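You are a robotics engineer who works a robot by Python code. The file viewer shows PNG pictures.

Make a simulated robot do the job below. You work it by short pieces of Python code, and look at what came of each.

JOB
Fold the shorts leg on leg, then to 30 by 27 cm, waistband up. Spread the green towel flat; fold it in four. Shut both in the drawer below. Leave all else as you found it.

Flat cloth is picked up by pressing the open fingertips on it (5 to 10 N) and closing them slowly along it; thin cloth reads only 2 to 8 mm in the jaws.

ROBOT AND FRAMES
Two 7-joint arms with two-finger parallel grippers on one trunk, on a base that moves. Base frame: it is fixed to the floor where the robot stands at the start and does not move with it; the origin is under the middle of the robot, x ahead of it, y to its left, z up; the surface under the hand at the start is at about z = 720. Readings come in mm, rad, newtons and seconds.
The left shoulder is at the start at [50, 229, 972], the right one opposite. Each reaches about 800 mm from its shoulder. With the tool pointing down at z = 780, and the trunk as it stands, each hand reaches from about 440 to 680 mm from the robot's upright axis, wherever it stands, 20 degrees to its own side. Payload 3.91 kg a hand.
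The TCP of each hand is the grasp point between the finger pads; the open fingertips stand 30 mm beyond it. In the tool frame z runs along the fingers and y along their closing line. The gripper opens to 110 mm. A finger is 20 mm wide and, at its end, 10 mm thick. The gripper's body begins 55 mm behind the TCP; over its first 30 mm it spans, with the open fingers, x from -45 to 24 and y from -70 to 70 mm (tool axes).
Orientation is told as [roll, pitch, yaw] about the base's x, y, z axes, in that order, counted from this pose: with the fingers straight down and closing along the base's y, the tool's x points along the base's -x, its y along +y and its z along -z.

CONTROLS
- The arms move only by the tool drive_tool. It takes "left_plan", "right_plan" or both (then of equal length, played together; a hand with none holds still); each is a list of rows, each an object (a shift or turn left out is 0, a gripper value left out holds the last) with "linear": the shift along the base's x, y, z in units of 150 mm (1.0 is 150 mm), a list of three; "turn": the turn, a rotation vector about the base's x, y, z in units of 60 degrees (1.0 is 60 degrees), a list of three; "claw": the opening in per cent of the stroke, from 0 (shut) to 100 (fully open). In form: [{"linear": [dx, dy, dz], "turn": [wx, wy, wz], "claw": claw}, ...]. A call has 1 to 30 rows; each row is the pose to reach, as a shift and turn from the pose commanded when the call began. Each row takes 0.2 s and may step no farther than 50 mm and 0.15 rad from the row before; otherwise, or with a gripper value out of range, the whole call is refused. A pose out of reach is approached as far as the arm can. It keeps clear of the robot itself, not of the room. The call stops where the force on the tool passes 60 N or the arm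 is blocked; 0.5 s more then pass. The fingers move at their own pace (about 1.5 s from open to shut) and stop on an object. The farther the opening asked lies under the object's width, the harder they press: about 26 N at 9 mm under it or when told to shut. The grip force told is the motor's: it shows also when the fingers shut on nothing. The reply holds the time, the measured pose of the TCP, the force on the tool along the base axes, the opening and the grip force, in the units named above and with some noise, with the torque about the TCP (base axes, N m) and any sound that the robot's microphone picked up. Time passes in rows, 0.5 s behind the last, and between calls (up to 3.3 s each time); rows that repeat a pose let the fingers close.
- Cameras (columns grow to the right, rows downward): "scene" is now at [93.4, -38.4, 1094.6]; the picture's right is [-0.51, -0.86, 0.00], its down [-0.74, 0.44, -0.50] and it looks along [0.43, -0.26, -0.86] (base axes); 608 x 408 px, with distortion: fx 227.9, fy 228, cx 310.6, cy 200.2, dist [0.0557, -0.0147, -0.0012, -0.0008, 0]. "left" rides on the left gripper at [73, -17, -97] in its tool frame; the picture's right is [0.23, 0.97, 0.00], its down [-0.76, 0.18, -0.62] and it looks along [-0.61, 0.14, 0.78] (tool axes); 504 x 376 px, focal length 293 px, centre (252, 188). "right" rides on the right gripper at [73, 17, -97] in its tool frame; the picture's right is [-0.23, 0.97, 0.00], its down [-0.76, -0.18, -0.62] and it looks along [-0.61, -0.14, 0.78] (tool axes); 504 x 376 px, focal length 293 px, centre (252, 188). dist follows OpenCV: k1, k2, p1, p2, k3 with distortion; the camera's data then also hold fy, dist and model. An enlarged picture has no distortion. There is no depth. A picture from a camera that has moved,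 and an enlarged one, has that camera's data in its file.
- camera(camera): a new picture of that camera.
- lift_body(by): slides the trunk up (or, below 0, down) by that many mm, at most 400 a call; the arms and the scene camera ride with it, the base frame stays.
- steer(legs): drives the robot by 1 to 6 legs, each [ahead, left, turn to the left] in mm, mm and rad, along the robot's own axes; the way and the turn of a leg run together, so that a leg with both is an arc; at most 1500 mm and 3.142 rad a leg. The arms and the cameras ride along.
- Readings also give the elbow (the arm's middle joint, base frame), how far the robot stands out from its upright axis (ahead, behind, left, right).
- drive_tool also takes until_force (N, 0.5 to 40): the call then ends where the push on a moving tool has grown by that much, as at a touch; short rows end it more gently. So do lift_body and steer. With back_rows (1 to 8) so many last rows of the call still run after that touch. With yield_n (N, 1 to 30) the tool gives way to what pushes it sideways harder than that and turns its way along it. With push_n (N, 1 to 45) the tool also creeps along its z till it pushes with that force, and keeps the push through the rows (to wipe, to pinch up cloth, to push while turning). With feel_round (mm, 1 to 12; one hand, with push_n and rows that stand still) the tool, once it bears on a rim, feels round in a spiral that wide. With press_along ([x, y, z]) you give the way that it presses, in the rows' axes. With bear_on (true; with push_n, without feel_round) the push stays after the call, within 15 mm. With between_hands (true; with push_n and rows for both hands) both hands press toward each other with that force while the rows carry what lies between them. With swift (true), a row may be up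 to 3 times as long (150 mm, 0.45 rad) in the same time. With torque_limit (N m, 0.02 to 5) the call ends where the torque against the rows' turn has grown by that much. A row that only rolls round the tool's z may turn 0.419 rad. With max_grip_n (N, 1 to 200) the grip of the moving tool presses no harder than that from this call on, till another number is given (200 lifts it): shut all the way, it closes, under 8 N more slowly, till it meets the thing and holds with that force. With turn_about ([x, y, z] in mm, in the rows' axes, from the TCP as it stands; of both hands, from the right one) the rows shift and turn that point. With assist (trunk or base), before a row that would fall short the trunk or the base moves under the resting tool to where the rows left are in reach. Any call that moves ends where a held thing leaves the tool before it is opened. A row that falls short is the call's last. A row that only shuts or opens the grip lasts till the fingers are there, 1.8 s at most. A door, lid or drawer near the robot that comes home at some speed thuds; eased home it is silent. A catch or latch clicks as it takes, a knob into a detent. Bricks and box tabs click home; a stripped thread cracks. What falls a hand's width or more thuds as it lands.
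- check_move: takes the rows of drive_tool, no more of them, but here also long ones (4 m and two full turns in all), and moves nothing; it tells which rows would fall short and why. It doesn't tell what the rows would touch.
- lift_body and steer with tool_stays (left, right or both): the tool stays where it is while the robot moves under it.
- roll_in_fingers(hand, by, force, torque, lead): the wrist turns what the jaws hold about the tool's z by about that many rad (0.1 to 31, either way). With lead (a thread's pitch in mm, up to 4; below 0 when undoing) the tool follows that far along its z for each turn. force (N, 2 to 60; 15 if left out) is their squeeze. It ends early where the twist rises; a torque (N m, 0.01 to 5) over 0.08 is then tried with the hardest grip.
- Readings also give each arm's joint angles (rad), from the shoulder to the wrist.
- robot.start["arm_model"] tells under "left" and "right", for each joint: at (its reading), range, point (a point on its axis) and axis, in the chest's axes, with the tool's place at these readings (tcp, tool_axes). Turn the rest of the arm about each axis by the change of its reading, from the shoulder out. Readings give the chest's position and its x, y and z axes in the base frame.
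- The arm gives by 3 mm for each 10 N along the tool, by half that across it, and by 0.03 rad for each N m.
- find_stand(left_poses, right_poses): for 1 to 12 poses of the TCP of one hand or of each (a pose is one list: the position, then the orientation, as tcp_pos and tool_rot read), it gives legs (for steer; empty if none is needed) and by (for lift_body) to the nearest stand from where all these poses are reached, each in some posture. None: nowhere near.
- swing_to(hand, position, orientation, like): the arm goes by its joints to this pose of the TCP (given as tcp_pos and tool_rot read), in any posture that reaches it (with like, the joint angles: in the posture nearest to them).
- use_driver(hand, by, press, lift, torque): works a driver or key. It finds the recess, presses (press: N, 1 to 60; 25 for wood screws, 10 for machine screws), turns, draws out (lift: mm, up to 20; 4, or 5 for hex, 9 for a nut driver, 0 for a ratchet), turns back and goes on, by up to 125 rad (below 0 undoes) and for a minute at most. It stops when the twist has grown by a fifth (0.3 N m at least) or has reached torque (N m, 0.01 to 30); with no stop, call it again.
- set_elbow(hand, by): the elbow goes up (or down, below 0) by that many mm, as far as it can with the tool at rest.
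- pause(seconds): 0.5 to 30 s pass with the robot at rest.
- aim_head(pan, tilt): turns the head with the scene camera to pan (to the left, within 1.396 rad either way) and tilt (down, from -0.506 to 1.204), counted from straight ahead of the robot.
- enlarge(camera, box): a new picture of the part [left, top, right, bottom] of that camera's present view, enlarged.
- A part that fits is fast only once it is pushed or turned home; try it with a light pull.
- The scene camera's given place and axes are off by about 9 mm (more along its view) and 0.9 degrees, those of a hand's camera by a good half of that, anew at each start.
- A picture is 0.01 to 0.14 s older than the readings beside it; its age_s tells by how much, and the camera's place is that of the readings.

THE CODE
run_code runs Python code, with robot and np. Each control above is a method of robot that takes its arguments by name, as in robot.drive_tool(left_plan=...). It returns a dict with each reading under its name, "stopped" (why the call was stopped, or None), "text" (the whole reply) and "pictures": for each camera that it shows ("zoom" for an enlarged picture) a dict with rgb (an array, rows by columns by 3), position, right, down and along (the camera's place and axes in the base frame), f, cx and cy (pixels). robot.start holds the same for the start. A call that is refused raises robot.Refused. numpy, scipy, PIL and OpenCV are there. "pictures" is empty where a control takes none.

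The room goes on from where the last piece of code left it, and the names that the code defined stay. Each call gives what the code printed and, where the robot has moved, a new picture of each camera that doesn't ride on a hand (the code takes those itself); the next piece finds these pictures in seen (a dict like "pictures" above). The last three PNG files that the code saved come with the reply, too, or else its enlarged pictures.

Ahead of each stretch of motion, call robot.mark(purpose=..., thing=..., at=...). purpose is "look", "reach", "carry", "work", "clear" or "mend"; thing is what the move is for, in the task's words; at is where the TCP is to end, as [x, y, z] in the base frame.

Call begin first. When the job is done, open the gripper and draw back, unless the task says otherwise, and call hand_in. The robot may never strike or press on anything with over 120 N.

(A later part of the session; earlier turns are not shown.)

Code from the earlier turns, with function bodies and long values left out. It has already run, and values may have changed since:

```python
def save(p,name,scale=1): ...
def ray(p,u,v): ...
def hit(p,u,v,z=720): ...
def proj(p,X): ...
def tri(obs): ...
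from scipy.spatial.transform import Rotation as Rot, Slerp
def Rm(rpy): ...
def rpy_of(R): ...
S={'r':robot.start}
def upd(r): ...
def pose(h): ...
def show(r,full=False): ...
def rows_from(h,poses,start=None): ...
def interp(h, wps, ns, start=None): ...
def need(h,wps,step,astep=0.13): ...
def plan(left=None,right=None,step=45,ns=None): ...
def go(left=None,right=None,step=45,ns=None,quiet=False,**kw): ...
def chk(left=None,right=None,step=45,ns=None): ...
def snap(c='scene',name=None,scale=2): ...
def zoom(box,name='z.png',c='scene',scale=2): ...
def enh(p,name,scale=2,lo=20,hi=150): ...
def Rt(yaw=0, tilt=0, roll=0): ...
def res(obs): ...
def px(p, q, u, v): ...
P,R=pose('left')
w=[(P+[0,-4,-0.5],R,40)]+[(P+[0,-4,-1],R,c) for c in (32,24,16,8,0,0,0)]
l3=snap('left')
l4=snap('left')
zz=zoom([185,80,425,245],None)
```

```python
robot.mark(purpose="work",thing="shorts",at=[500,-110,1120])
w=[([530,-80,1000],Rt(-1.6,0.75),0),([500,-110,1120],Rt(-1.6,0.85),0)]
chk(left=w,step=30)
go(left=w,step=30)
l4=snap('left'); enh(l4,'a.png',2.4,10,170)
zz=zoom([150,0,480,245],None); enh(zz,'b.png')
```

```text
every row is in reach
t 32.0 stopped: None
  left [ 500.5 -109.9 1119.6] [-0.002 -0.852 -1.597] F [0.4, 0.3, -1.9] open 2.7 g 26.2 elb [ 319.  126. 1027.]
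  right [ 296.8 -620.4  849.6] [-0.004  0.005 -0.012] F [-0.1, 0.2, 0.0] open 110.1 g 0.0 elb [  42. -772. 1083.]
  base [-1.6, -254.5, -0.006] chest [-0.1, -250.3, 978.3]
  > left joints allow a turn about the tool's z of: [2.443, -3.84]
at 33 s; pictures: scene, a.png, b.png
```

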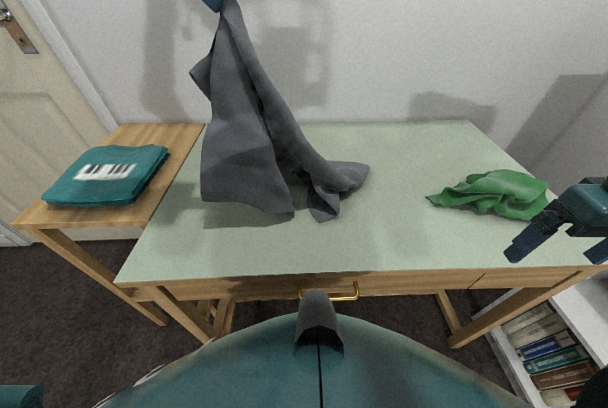

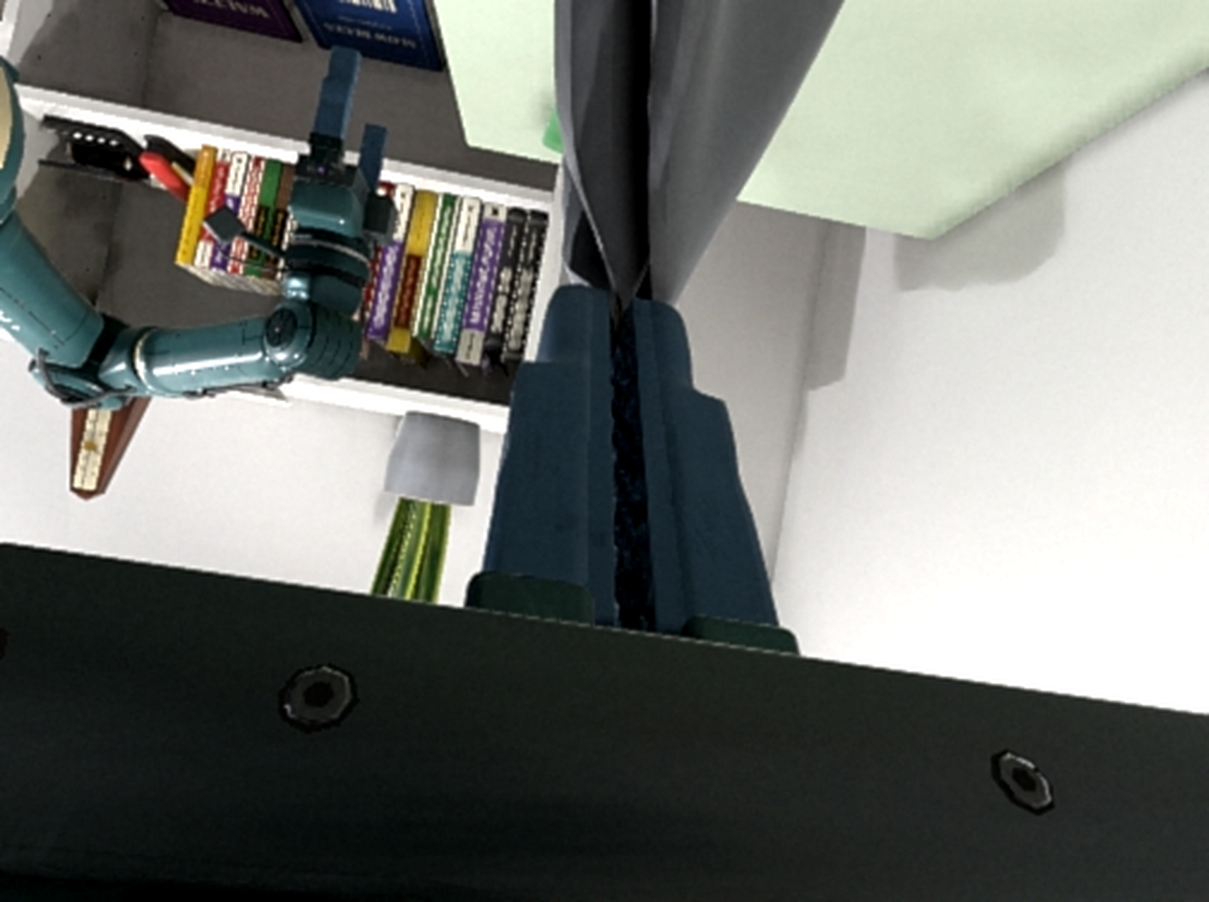

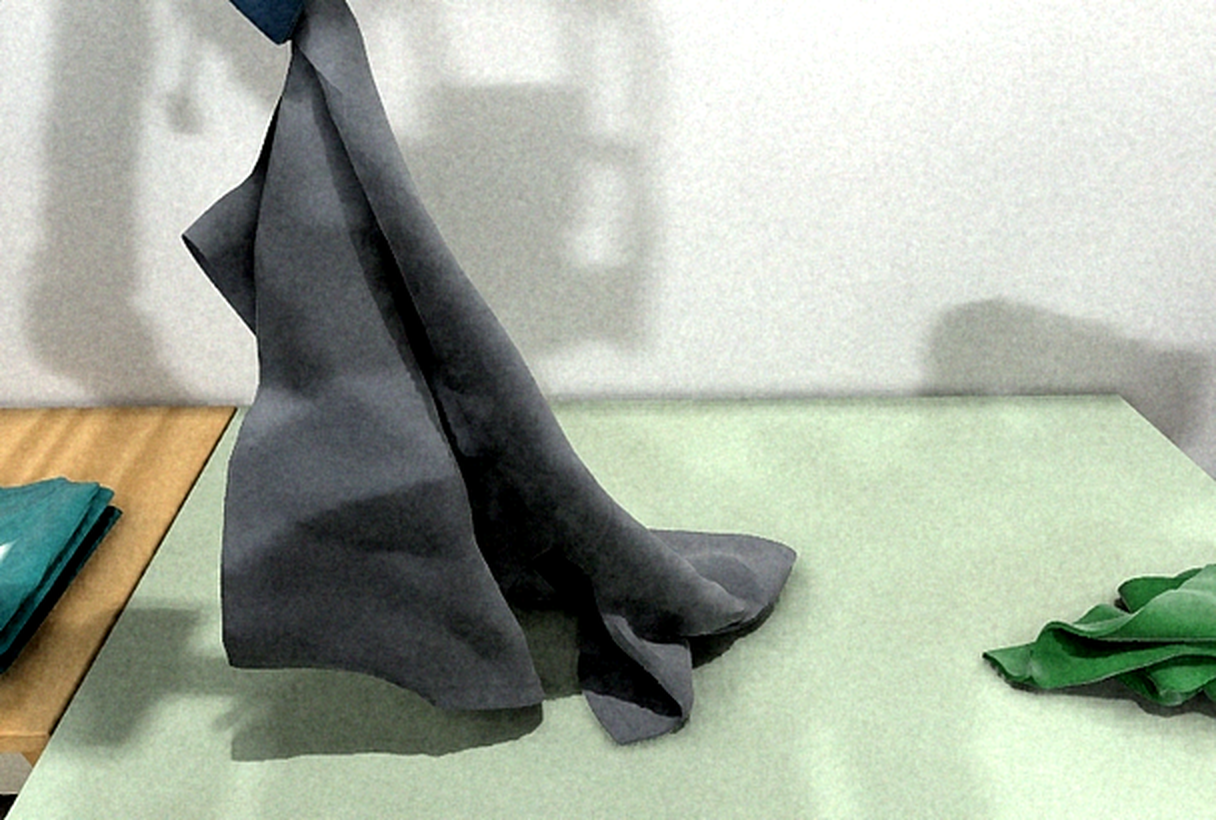

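```python
zA=zoom([165,10,315,130],None); enh(zA,'a.png',2,15,130)
zB=zoom([190,130,380,240],None); enh(zB,'b.png',2,15,130)
for x in (450,500,550,600,650):
    out=[]
    for u,v in [(185,237),(230,665),(540,700),(300,40)]:
        d=ray(zz,u/2,v/2);o=zz['position'];out.append((o+d*(x-o[0])/d[0]).round())
    print(out)
print([hit(zz,u/2,v/2).round() for u,v in [(232,758),(540,715),(620,742),(795,553)]])
```

```text
[array([ 450.,  -94., 1019.]), array([450., -33., 782.]), array([ 450., -218.,  750.]), array([ 450., -154., 1079.])]
[array([ 500.,  -70., 1004.]), array([500.,   0., 731.]), array([ 500., -213.,  694.]), array([ 500., -140., 1073.])]
[array([550., -46., 988.]), array([550.,  34., 679.]), array([ 550., -208.,  638.]), array([ 550., -125., 1066.])]
[array([600., -22., 973.]), array([600.,  67., 628.]), array([ 600., -203.,  581.]), array([ 600., -110., 1060.])]
[array([650.,   1., 957.]), array([650., 100., 577.]), array([ 650., -198.,  525.]), array([ 650.,  -96., 1054.])]
[array([428., -20., 720.]), array([ 463., -216.,  720.]), array([ 440., -269.,  720.]), array([ 639., -419.,  720.])]
at 35 s; pictures: a.png, b.png
```

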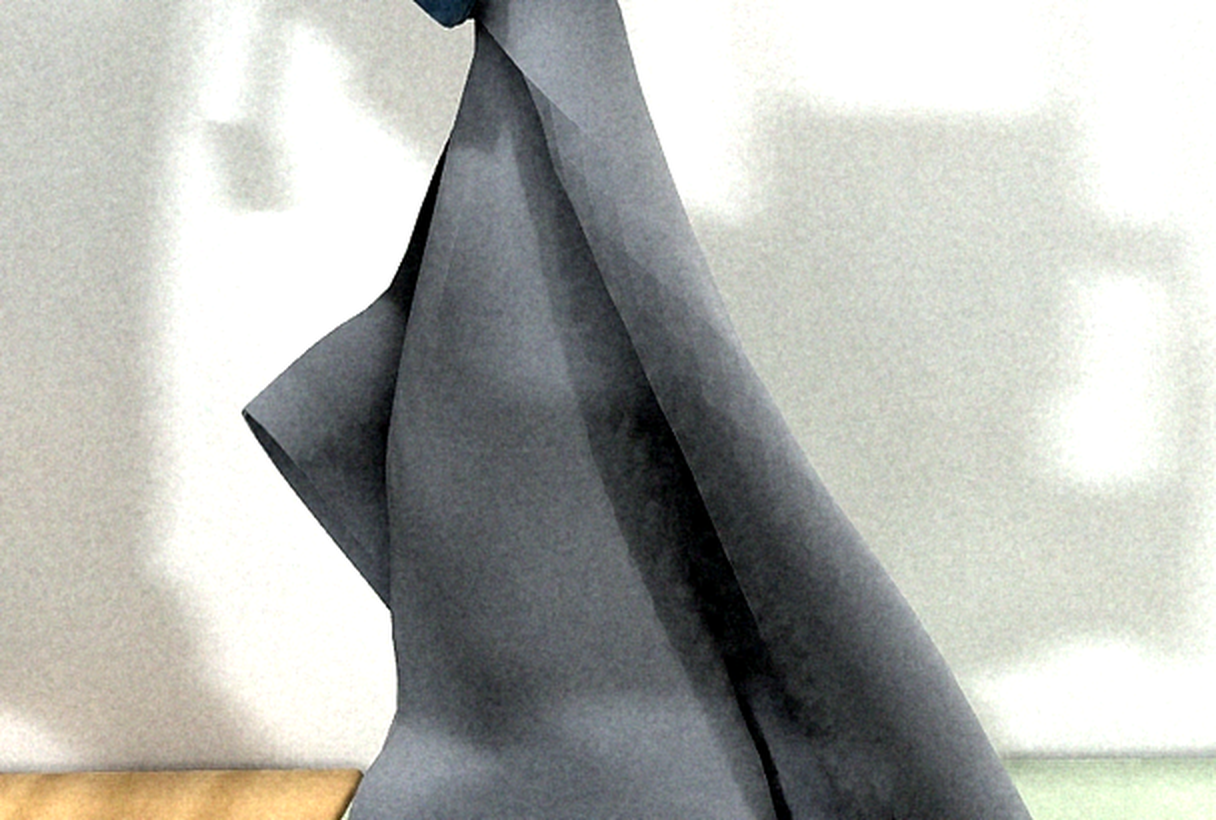

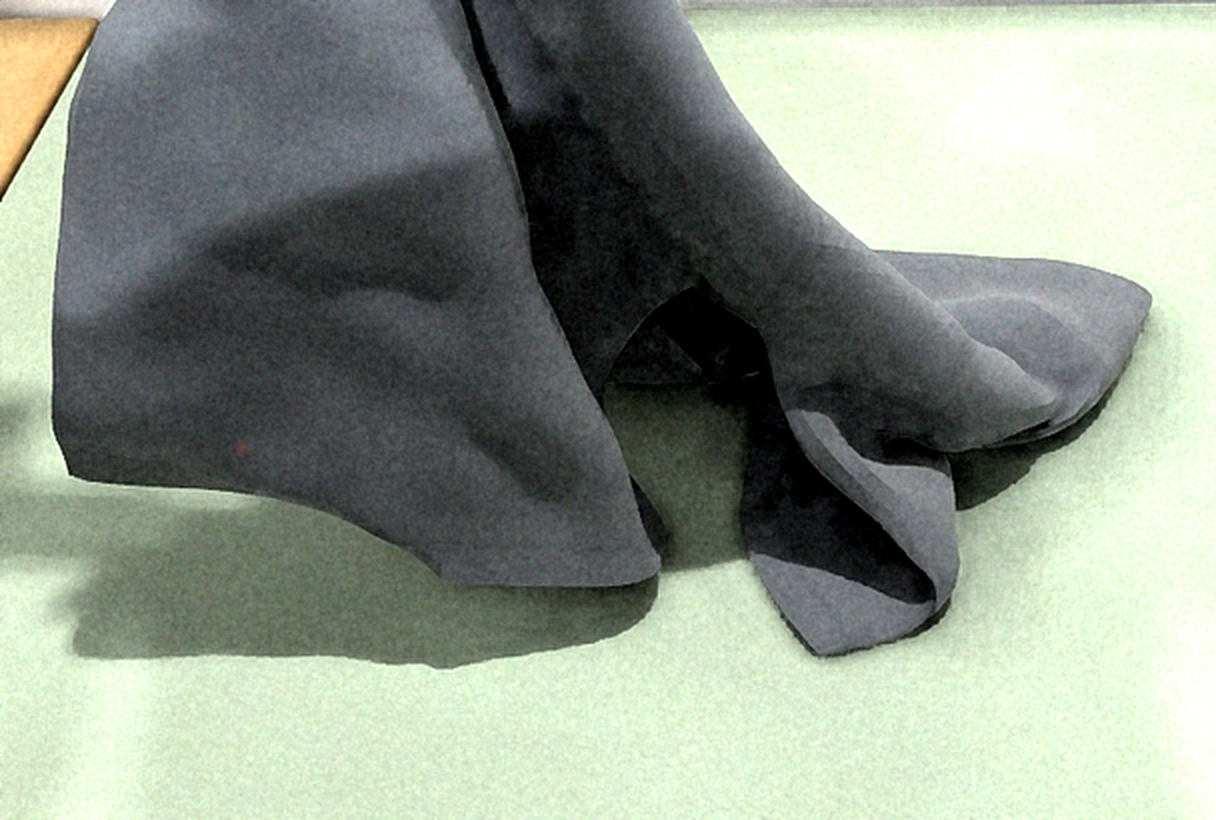

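```python
robot.mark(purpose="work",thing="shorts",at=[500,-180,1380])
r=upd(robot.lift_body(by=200)); show(r)
w=[([500,-180,1385],Rt(-0.1,0.85),0)]
chk(left=w,ns=[14])
go(left=w,ns=[14])
r=upd(robot.aim_head(pan=0.0,tilt=0.5))
pE=snap('scene'); zz=zoom([150,40,450,340],None); enh(zz,'b.png',2,15,150); print(zz['rgb'].shape)
```

```text
t 37.9 stopped: None
  left [ 500.8 -110.4 1319. ] [-0.002 -0.85  -1.597] F [0.0, 0.1, -2.5] open 2.7 g 26.3 elb [ 319.  127. 1228.]
  right [ 296.8 -620.2 1049.7] [-0.004  0.005 -0.011] F [-0.2, -0.1, -0.2] open 110.1 g 0.1 elb [  42. -772. 1282.]
  base [-1.6, -254.5, -0.006] chest [-0.2, -250.4, 1178.4]
every row is in reach
t 41.4 stopped: None
  left [ 499.4 -179.5 1385.7] [ 0.003 -0.854 -0.107] F [0.1, 0.4, -2.7] open 2.1 g 26.1 elb [ 301.   73. 1336.]
  right [ 296.8 -620.4 1050.2] [-0.004  0.005 -0.012] F [-0.2, 0.2, -0.4] open 110.1 g 0.0 elb [  42. -772. 1282.]
  base [-1.6, -254.5, -0.006] chest [-0.3, -250.3, 1178.1]
  > left joints allow a turn about the tool's z of: [3.84, -2.094]
(410, 608, 3)
at 43 s; pictures: scene, b.png
```

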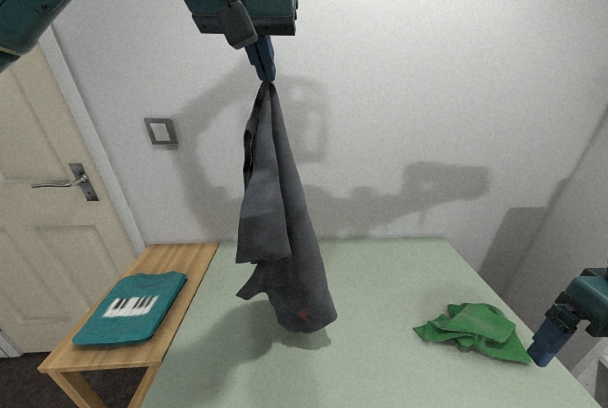

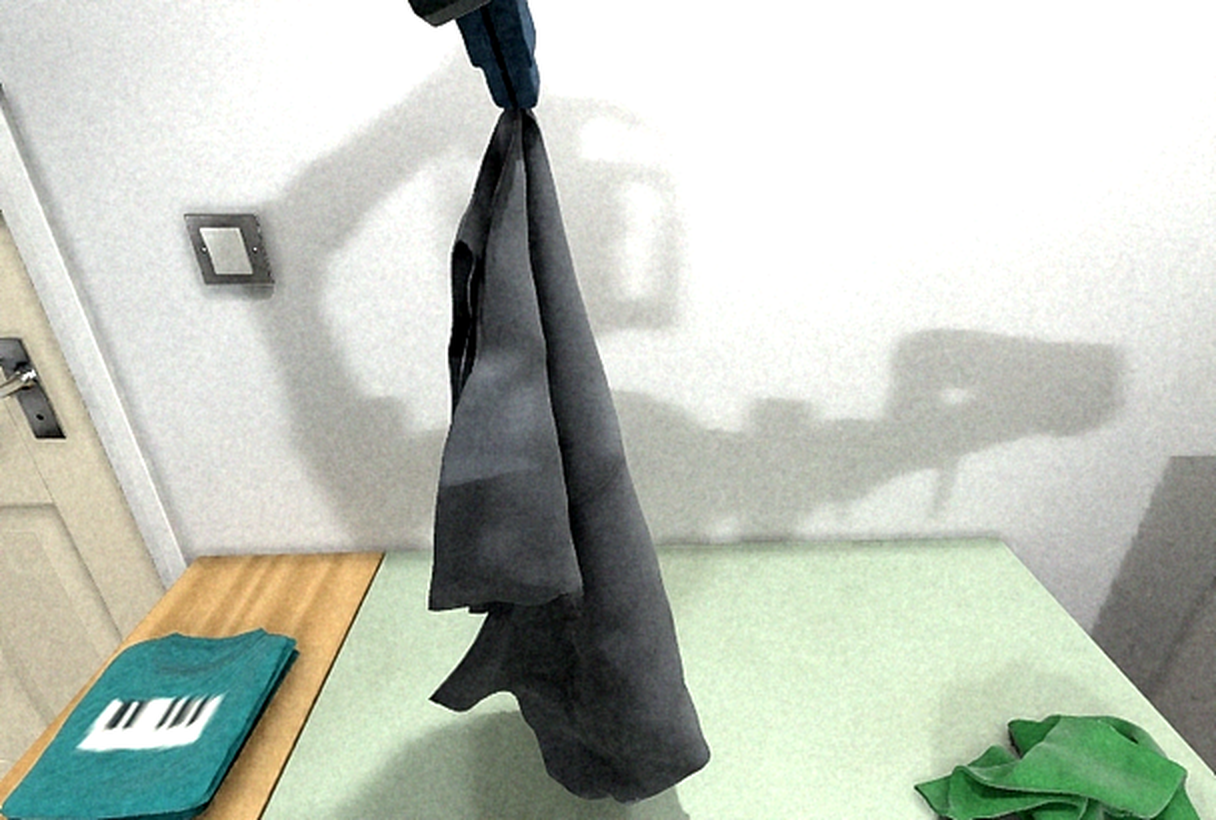

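```python
zA=zoom([190,105,330,205],None); enh(zA,'a.png',2,15,110)
zB=zoom([190,205,350,345],None); enh(zB,'b.png',2,15,110)
l4=snap('left'); enh(l4,'c.png',2.4,10,170)
for x in (400,450,500,550,600):
    out=[]
    for u,v in [(518,108),(465,243),(460,380),(430,608),(580,592),(430,698),(620,800)]:
        d=ray(zz,u/2,v/2);o=zz['position'];out.append((o+d*(x-o[0])/d[0]).round().tolist())
    print(out)
```

```text
[[400.0, -207.0, 1345.0], [400.0, -181.0, 1295.0], [400.0, -171.0, 1234.0], [400.0, -136.0, 1095.0], [400.0, -220.0, 1107.0], [400.0, -124.0, 1021.0], [400.0, -240.0, 917.0]]
[[450.0, -199.0, 1343.0], [450.0, -168.0, 1285.0], [450.0, -156.0, 1212.0], [450.0, -114.0, 1047.0], [450.0, -215.0, 1061.0], [450.0, -101.0, 959.0], [450.0, -238.0, 835.0]]
[[500.0, -191.0, 1342.0], [500.0, -155.0, 1275.0], [500.0, -141.0, 1191.0], [500.0, -93.0, 1000.0], [500.0, -209.0, 1016.0], [500.0, -77.0, 898.0], [500.0, -237.0, 754.0]]
[[550.0, -183.0, 1341.0], [550.0, -142.0, 1264.0], [550.0, -126.0, 1169.0], [550.0, -71.0, 952.0], [550.0, -204.0, 970.0], [550.0, -54.0, 836.0], [550.0, -235.0, 672.0]]
[[600.0, -175.0, 1340.0], [600.0, -129.0, 1254.0], [600.0, -111.0, 1147.0], [600.0, -50.0, 904.0], [600.0, -198.0, 924.0], [600.0, -30.0, 774.0], [600.0, -233.0, 591.0]]
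at 44 s; pictures: a.png, b.png, c.png
```

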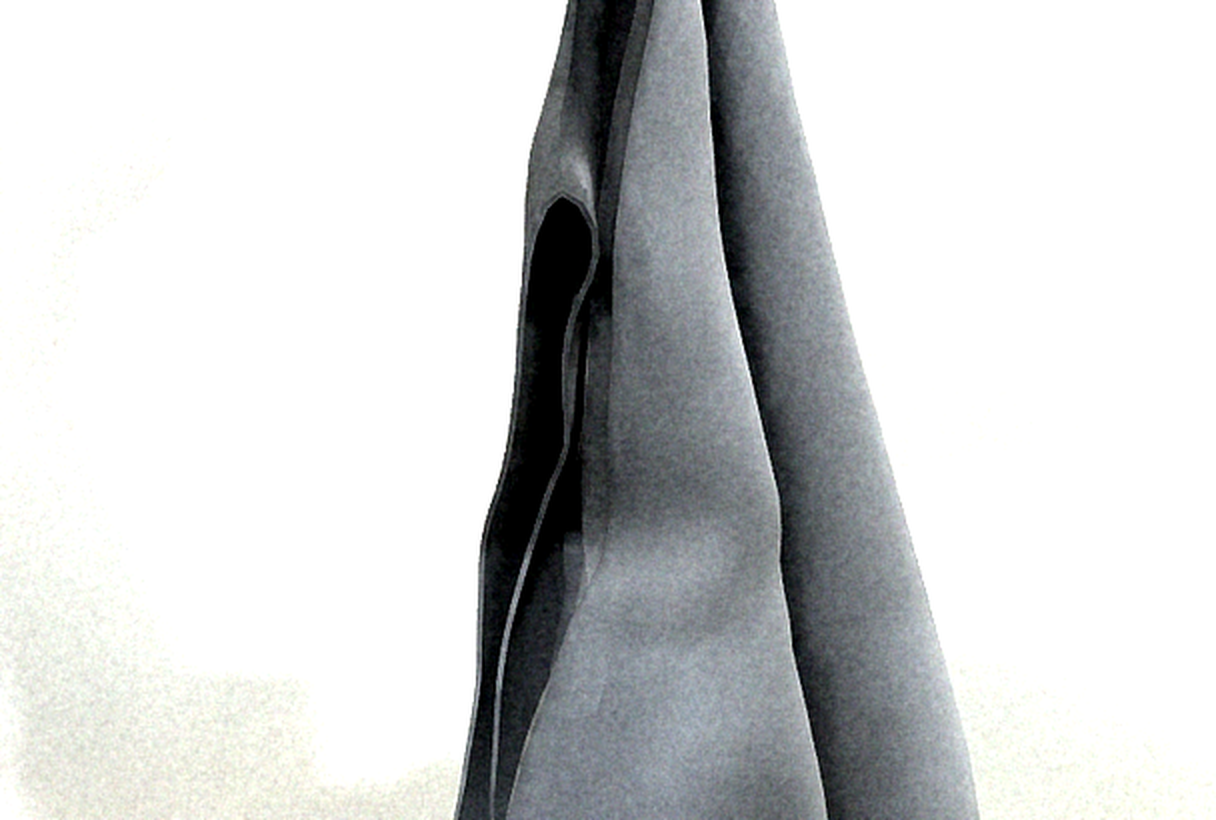

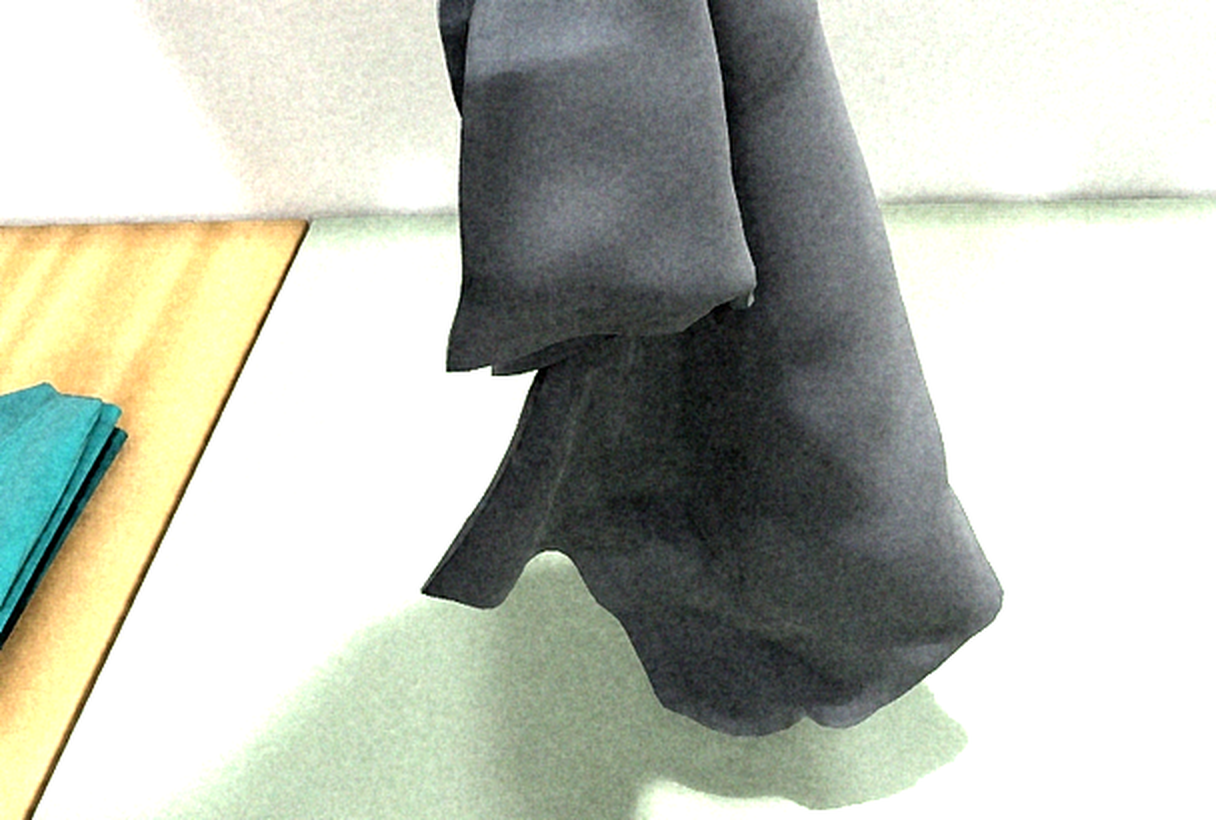

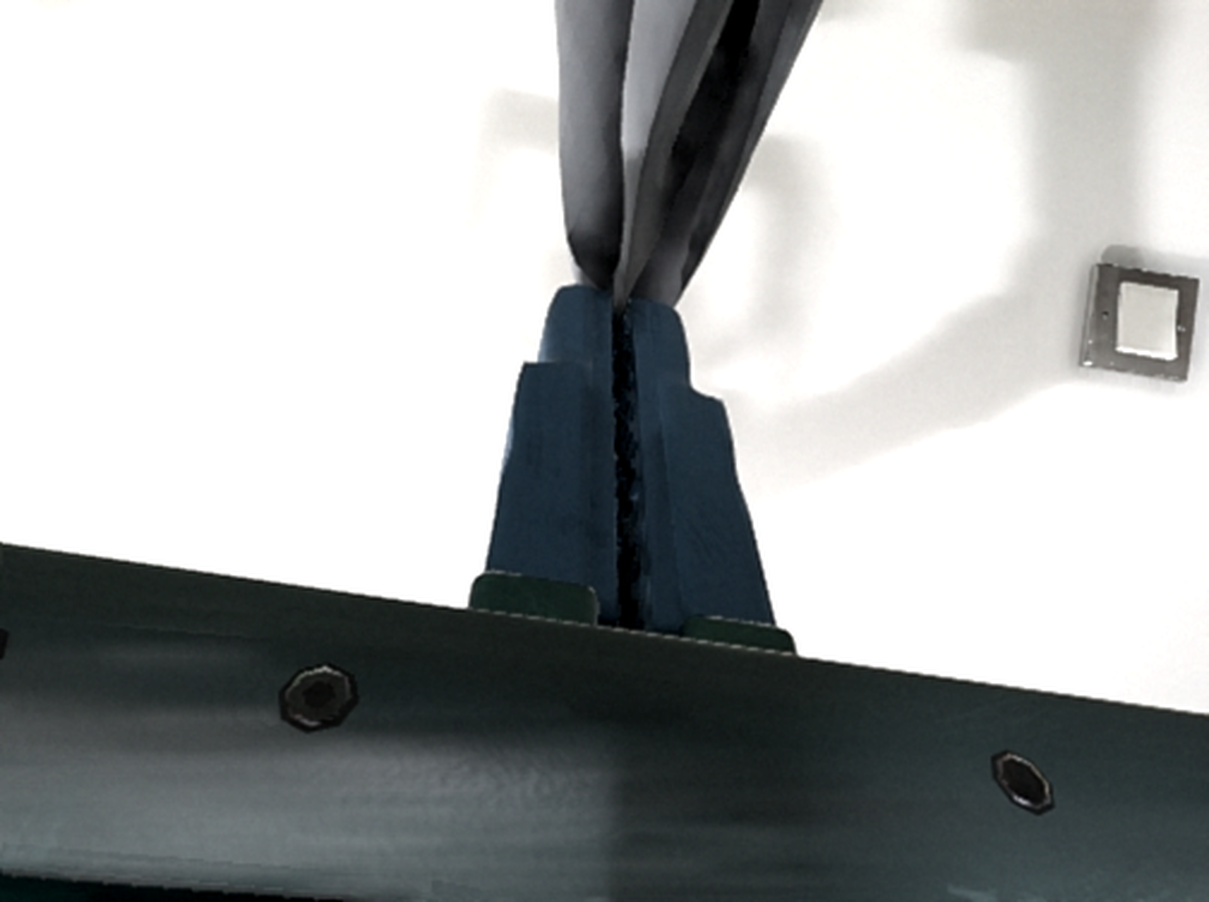

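```python
robot.mark(purpose="reach",thing="shorts waistband corner",at=[390,-370,1225])
wl=[([540,-260,1365],Rt(-0.05,0.8),0),([580,-330,1345],Rt(0.0,0.75),0)]
wr=[([330,-520,1140],Rt(0.15,0.7),70),([385,-370,1215],Rt(0.3,1.4),60)]
chk(left=wl,right=wr)
go(left=wl,right=wr)
pE=snap('scene'); r1=snap('right'); enh(r1,'a.png',2.4,10,170)
zz=zoom([250,40,450,240],None); enh(zz,'b.png',2,15,150); print(zz['rgb'].shape)
```

```text
right hand would fall short: row 5, 6, 7, 8, 9, 10, 11, 12 (row 5: joint 4 at its end (1 is at the shoulder); short by 20.0 mm and 0.105 rad; the last pose is in reach with the trunk moved by -100.0 mm; with assist the robot looks for a place from which the rows are in reach)
t 45.7 stopped: None
  left [ 533.3 -247.1 1367.4] [ 0.002 -0.813 -0.063] F [0.2, 0.2, -2.5] open 2.1 g 26.2 elb [ 314.    4. 1342.]
  right [ 320.5 -552.1 1111.9] [ 0.014 -0.476  0.098] F [-0.2, 0.9, -0.4] open 77.1 g 0.1 elb [  19. -772. 1278.]
  base [-1.6, -254.5, -0.006] chest [-0.3, -250.4, 1178.7]
  > right hand out of reach, approached as far as the arm can: row 5 (row 5: joint 4 at its end (1 is at the shoulder); short by 20.0 mm and 0.105 rad)
  > left joints allow a turn about the tool's z of: [4.014, -2.094]
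  > right joints allow a turn about the tool's z of: [2.443, -3.84]
(410, 608, 3)
at 47 s; pictures: scene, a.png, b.png
```

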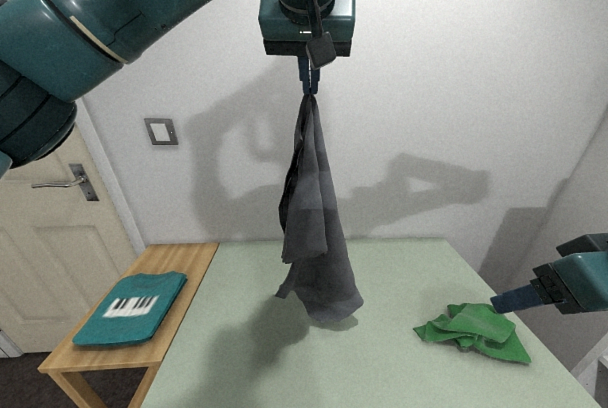

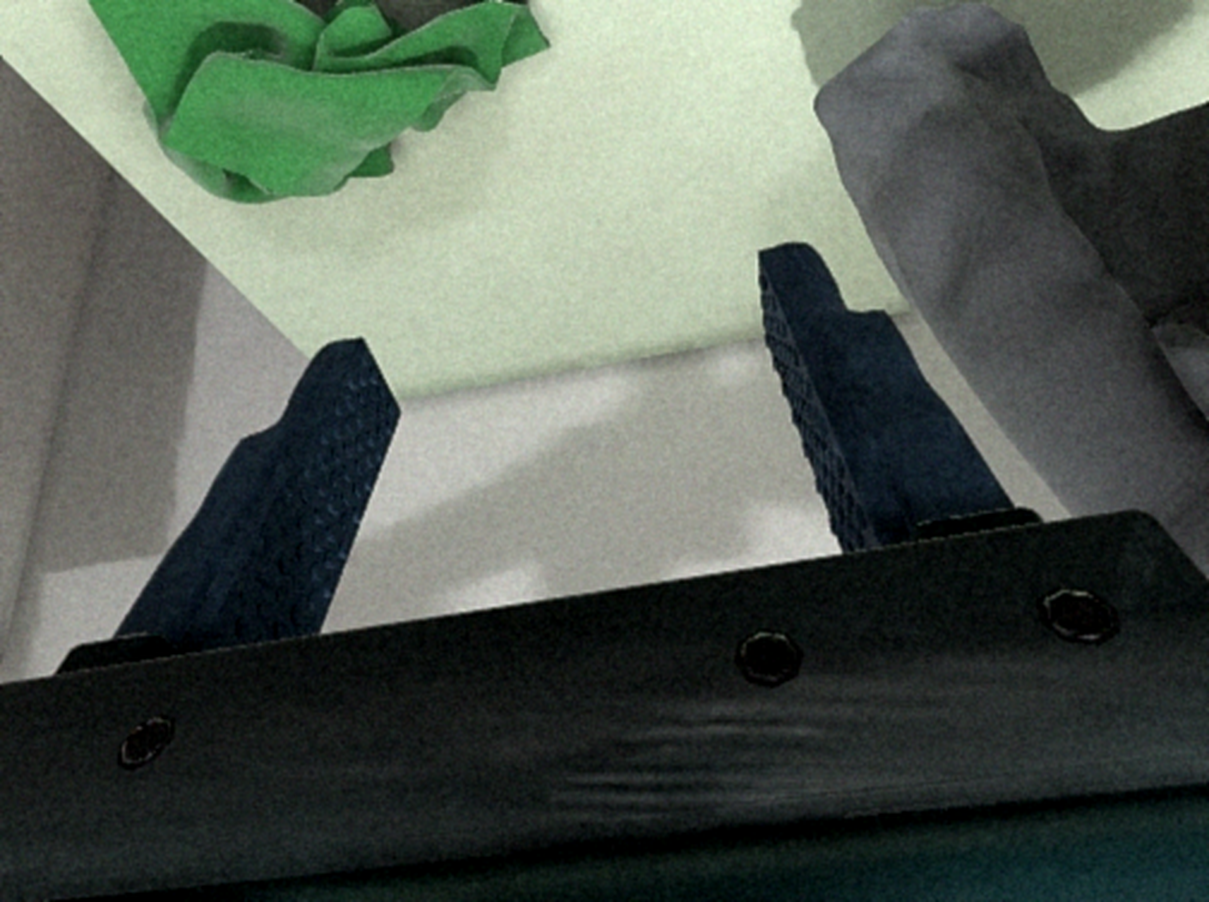

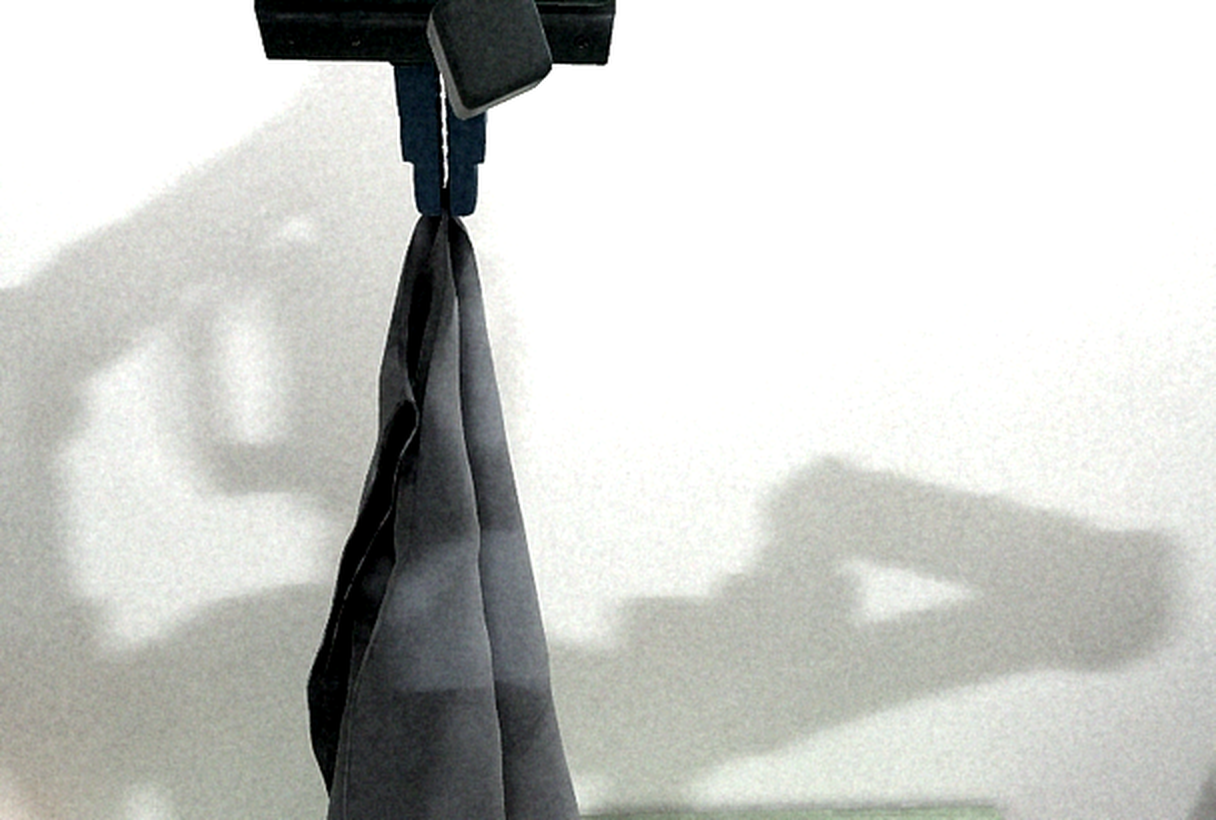

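```python
_go=go
def go(left=None,right=None,step=45,ns=None,quiet=False,force=False,**kw):
    pl_=plan(left,right,step,ns)
    if not force:
        t=robot.check_move(**pl_)['text']
        if 'every row is in reach' not in t: raise RuntimeError(t)
    r=upd(robot.drive_tool(**pl_,**kw))
    if not quiet: show(r)
    return r
for x in (440,470,500,530,560):
    out=[]
    for u,v in [(445,215),(403,403)]:
        d=ray(zz,u/2,v/2);o=zz['position'];out.append((o+d*(x-o[0])/d[0]).round().tolist())
    print(out)
wl=[([610,-300,1345],Rt(0.0,0.75),0)]
wr=[([450,-330,1245],Rt(0.35,1.35),60)]
go(left=wl,right=wr,ns=[9])
pE=snap('scene'); r1=snap('right'); enh(r1,'a.png',2.4,10,170)
zz=zoom([250,40,450,240],None); enh(zz,'b.png',2,15,150); print(zz['rgb'].shape)
```

```text
[[440.0, -250.0, 1331.0], [440.0, -237.0, 1276.0]]
[[470.0, -250.0, 1328.0], [470.0, -235.0, 1268.0]]
[[500.0, -250.0, 1326.0], [500.0, -234.0, 1261.0]]
[[530.0, -250.0, 1324.0], [530.0, -233.0, 1253.0]]
[[560.0, -250.0, 1322.0], [560.0, -231.0, 1246.0]]
Traceback (most recent call last):
  File "code25", line 18, in <module>
    go(left=wl,right=wr,ns=[9])
    ~~^^^^^^^^^^^^^^^^^^^^^^^^^
  File "code25", line 7, in go
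    if 'every row is in reach' not in t: raise RuntimeError(t)
                                         ^^^^^^^^^^^^^^^^^^^^^
RuntimeError: right hand would fall short: row 1, 2, 3, 4 (row 1: joint 4 at its end (1 is at the shoulder); short by 10.0 mm and 0.035 rad; another posture of the arm reaches the last pose; with assist the robot looks for a place from which the rows are in reach)
at 50 s; pictures: scene
```

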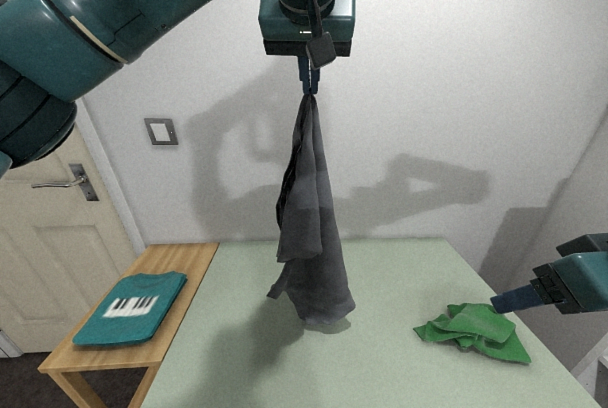

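```python
robot.mark(purpose="reach",thing="shorts waistband corner",at=[455,-330,1245])
wl=[([570,-272,1356],Rt(-0.03,0.78),0),([610,-300,1345],Rt(0.0,0.75),0)]
wr=[([410,-490,1150],Rt(0.2,0.8),65),([460,-335,1245],Rt(0.35,1.3),60)]
go(left=wl,right=wr,ns=[4,6])
r=upd(robot.pause(seconds=1.5))
pE=snap('scene'); r1=snap('right'); enh(r1,'a.png',2.4,10,170)
zz=zoom([250,40,450,240],None); enh(zz,'b.png',2,15,150); print(zz['rgb'].shape)
```

```text
t 53.1 stopped: None
  left [ 610.2 -298.8 1345.5] [ 0.002 -0.751 -0.005] F [0.2, 0.3, -2.4] open 2.1 g 26.2 elb [ 305. -106. 1333.]
  right [ 460.4 -334.5 1246. ] [ 0.012 -1.297  0.333] F [-0.2, 1.5, 0.5] open 66.0 g 0.1 elb [ 189. -667. 1381.]
  base [-1.6, -254.5, -0.006] chest [0.1, -250.3, 1177.3]
  > left joints allow a turn about the tool's z of: [3.665, -2.269]
  > right joints allow a turn about the tool's z of: [1.571, -4.887]
(410, 608, 3)
at 56 s; pictures: scene, a.png, b.png
```

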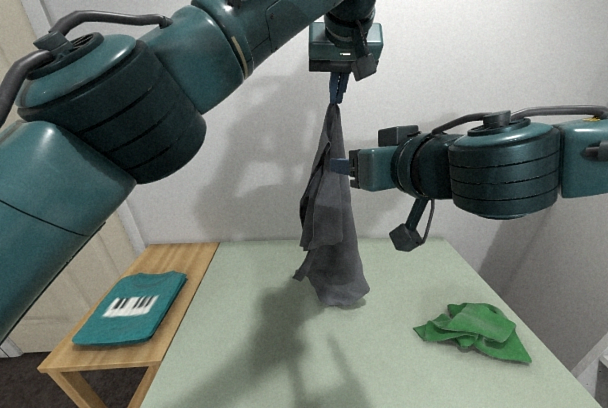

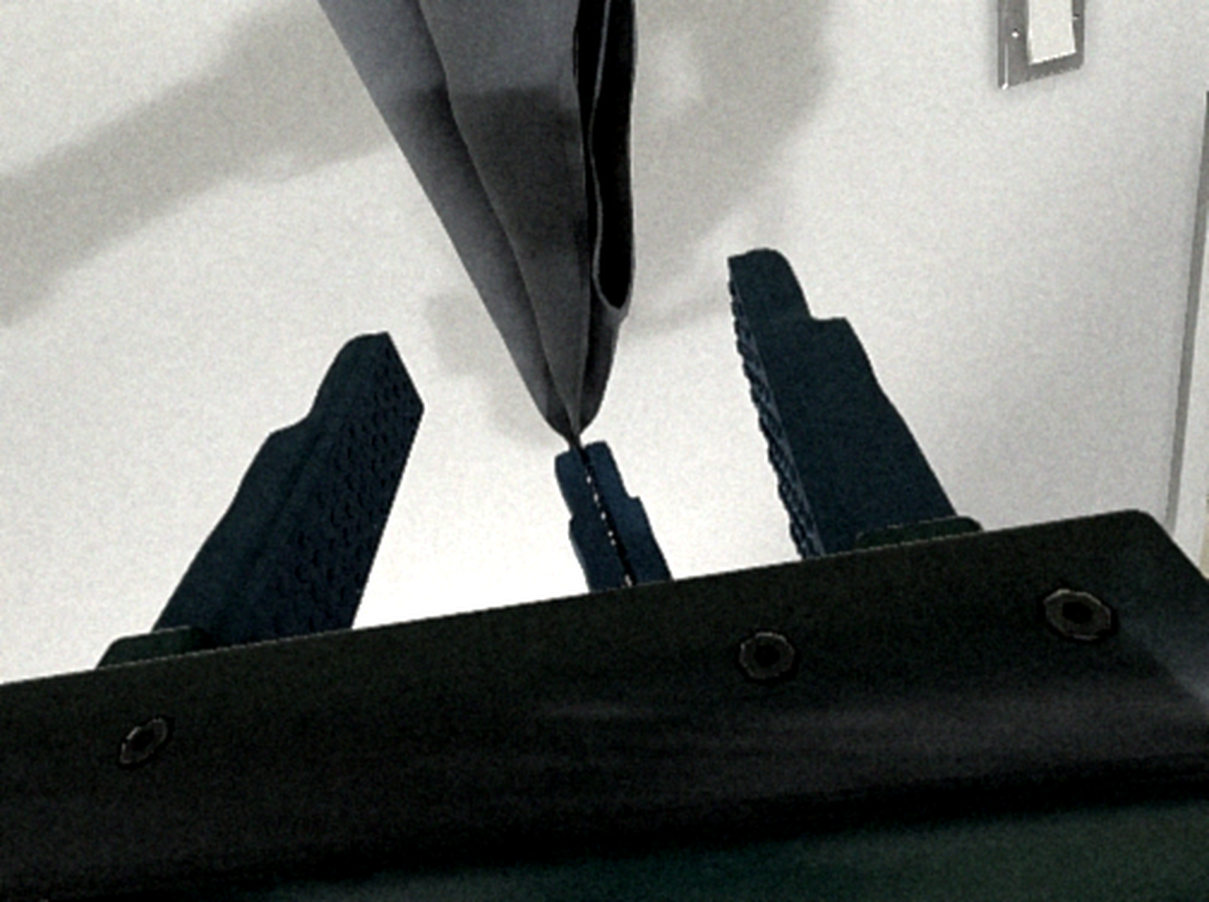

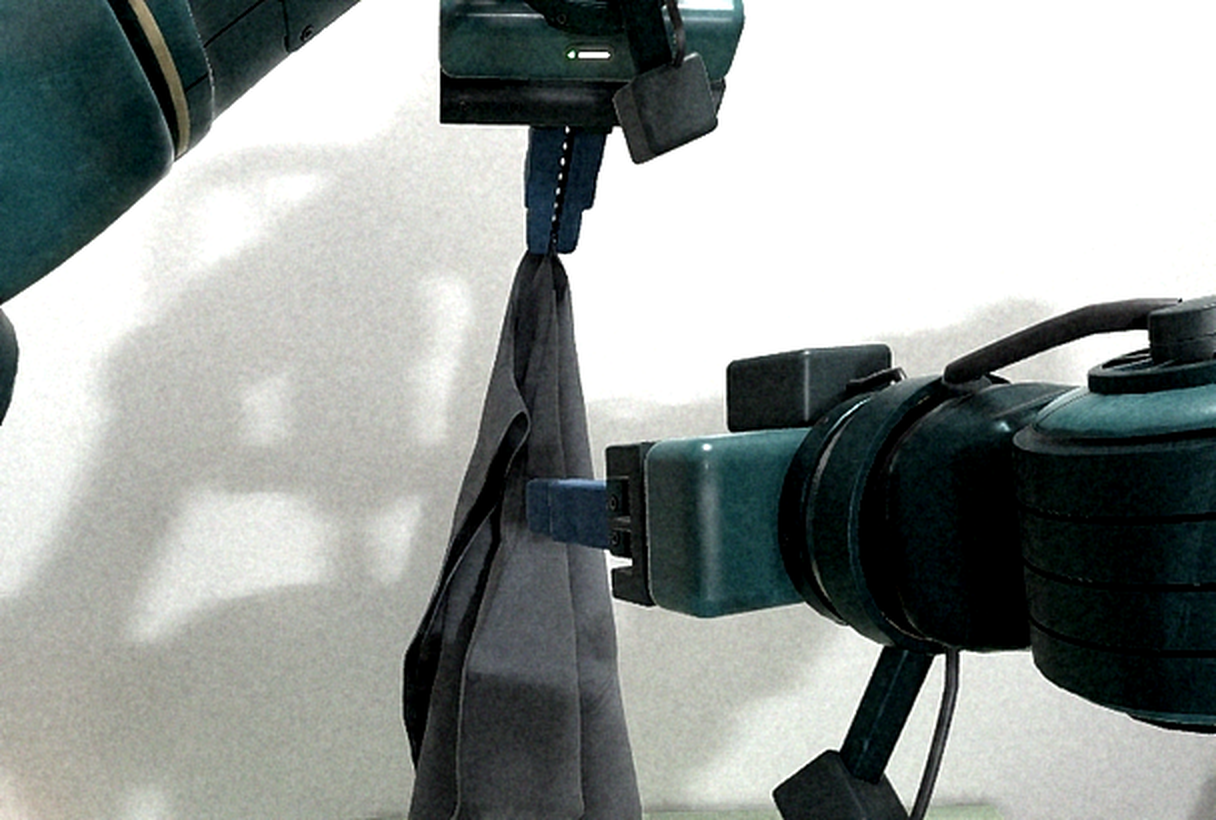

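```python
P,R=pose('left'); tipL=P+R@[10,0,30]; print(tipL)
print(res([(r1,577/2.4,445/2.4),(zz,552/2,253/2)]))
print(proj(zz,tipL)*2,proj(r1,tipL)*2.4)
print(res([(r1,617/2.4,310/2.4),(zz,522/2,410/2)]))
CAL=[(zz,552/2,253/2,tipL)]
# shift-corrected
a=proj(zz,tipL)[0]-[552/2,253/2]; b=proj(r1,tipL)[0]-[577/2.4,445/2.4]
print(res([(r1,617/2.4+b[0],310/2.4+b[1]),(zz,522/2+a[0],410/2+a[1])]))
rz=zoom([190,60,320,200],None,'right'); enh(rz,'a.png',2.4,5,120)
```

```text
[ 622.78827529 -299.3        1316.76764482]
(array([ 622.4, -307.9, 1303.5]), [array([ 5.4, -5.3]), array([ 7.4, -4. ])])
[[549.93701312 214.05991098]] [[615.52388022 454.05249057]]
(array([ 572.7, -291.6, 1242.6]), [array([ 6. , -7.4]), array([ 6.6, -5.1])])
(array([ 576.8, -284.2, 1254.6]), [array([-0.2,  0.2]), array([-0.2,  0.2])])
at 57 s; pictures: a.png
```

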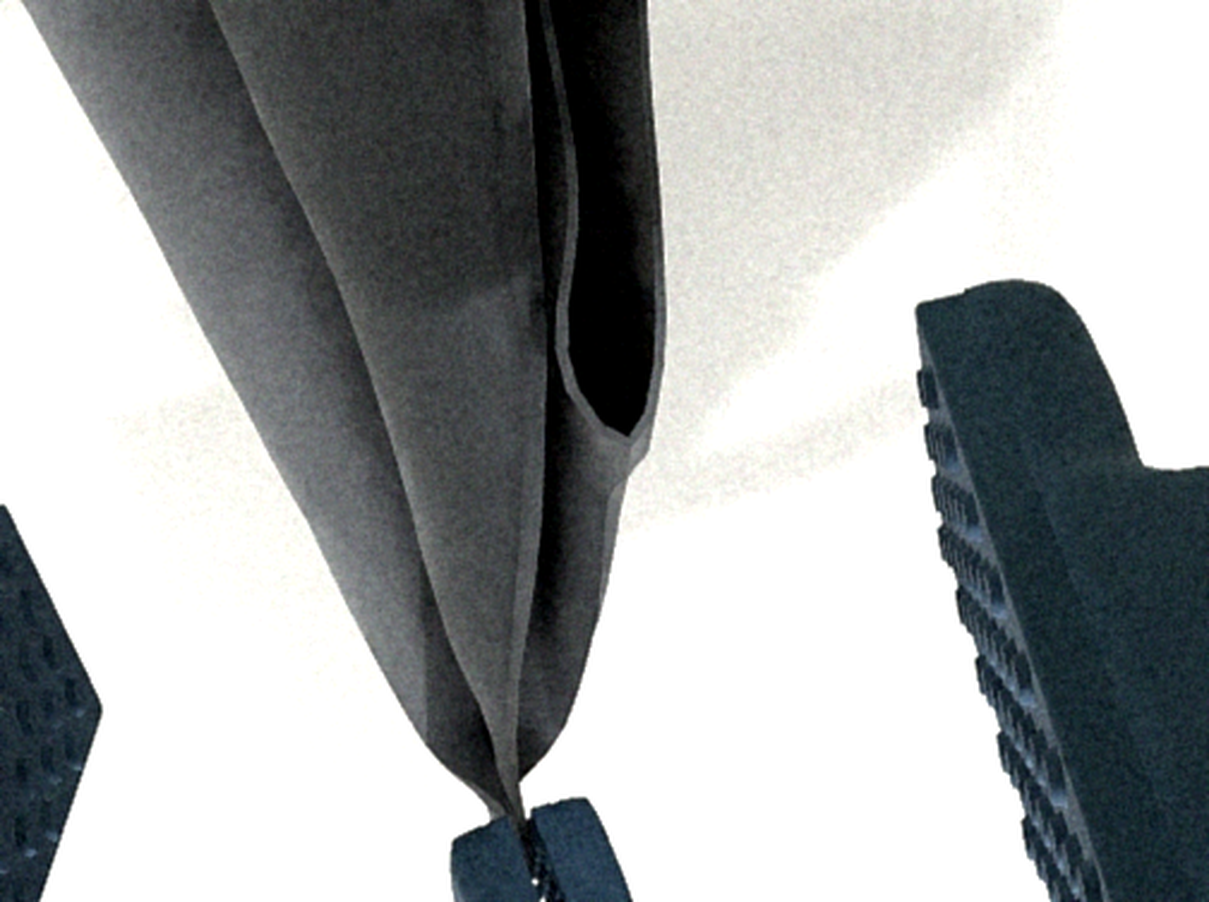

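```python
P,R=pose('right')
for o in ([10,-33,30],[-10,-33,30],[10,33,30]): print(o,proj(r1,P+R@o)*2.4)
print('seen (387,333),(424,408),(729,258)')
wr=[([535,-295,1250],Rt(0.1,1.35),50)]
robot.mark(purpose="reach",thing="shorts waistband corner",at=[574,-288,1250])
go(right=wr,ns=[4])
r2=snap('right'); enh(r2,'a.png',2.4,10,170)
zz=zoom([280,80,400,180],None); enh(zz,'b.png',2,15,150)
```

```text
[10, -33, 30] [[435.32060539 344.33228174]]
[-10, -33, 30] [[469.06915482 420.92483084]]
[10, 33, 30] [[757.62788046 274.87920673]]
seen (387,333),(424,408),(729,258)
Traceback (most recent call last):
  File "code28", line 7, in <module>
    go(right=wr,ns=[4])
    ~~^^^^^^^^^^^^^^^^^
  File "code25", line 7, in go
    if 'every row is in reach' not in t: raise RuntimeError(t)
                                         ^^^^^^^^^^^^^^^^^^^^^
RuntimeError: right hand would fall short: row 4 (row 4: joint 1, 2 at its end (1 is at the shoulder); short by 22.0 mm and 0.07 rad; another posture of the arm reaches the last pose; with assist the robot looks for a place from which the rows are in reach)
at 57 s; pictures: scene
```

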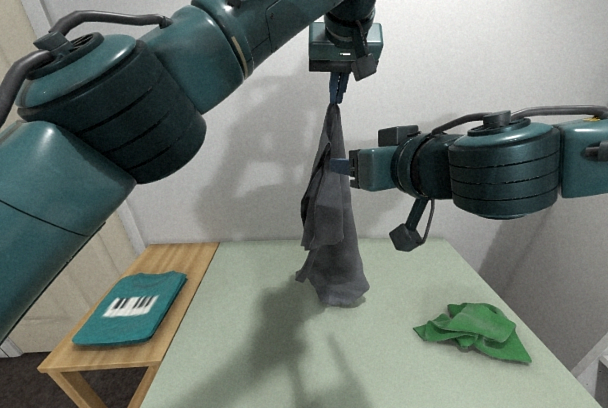

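```python
AM=robot.start['arm_model']
def fk(h,q,chest=None):
    m=AM[h]; T=np.eye(4); pts=[]
    for i in range(7):
        a=np.array(m['axis'][i]);a=a/np.linalg.norm(a);p=np.array(m['point'][i])
        pts.append((T@np.r_[p,1])[:3])
        Ri=Rot.from_rotvec(a*(q[i]-m['at'][i])).as_matrix();Ti=np.eye(4);Ti[:3,:3]=Ri;Ti[:3,3]=p-Ri@p
        T=T@Ti
    c=np.array(S['r']['chest position']) if chest is None else np.array(chest)
    C=np.array(S['r']['chest axes']).T
    return c+C@(T@np.r_[m['tcp'],1])[:3], C@T[:3,:3]@np.array(m['tool_axes']).T, [c+C@p for p in pts]
from scipy.optimize import least_squares
def ik(h,P,R,q0,chest=None,w=0.5):
    lo,hi=np.array(AM[h]['range']).T; q0=np.clip(q0,lo+1e-3,hi-1e-3)
    def f(q):
        p,r,_=fk(h,q,chest); return np.r_[p-P,200*Rot.from_matrix(r@R.T).as_rotvec(),w*(q-q0)]
    s=least_squares(f,q0,bounds=(lo,hi)); return s.x,np.linalg.norm(s.fun[:6])
for h in ('left','right'):
    q=S['r'][h+'_joint angles']; print(q,fk(h,q)[0].round(),fk(h,q)[2][3].round())
print(robot.check_move(**plan(right=[([575,-288,1250],Rt(0.3,1.3),50)]))['text'])
q,e=ik('right',np.array([575,-288,1250.]),Rt(0.1,1.35),np.array([1.4,1.0,-1.2,1.8,1.5,-0.5,0.5]));print(q.round(2),e,fk('right',q)[2][3].round())
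```

```text
[2.103, -0.22, -1.279, 0.555, 1.175, -1.569, 0.747] [ 610. -299. 1345.] [ 305. -109. 1334.]
[-0.557, 2.436, 0.988, 2.323, 0.761, -0.885, 1.773] [ 460. -335. 1246.] [ 189. -668. 1381.]
right hand would fall short: row 3 (row 3: joint 1, 2 at its end (1 is at the shoulder); short by 12.0 mm and 0.0 rad; another posture of the arm reaches the last pose; with assist the robot looks for a place from which the rows are in reach)
[ 1.68  0.43 -1.33  1.85  0.45 -1.42  1.28] 0.003566798097972075 [ 337. -592. 1214.]
at 57 s; pictures: scene
```

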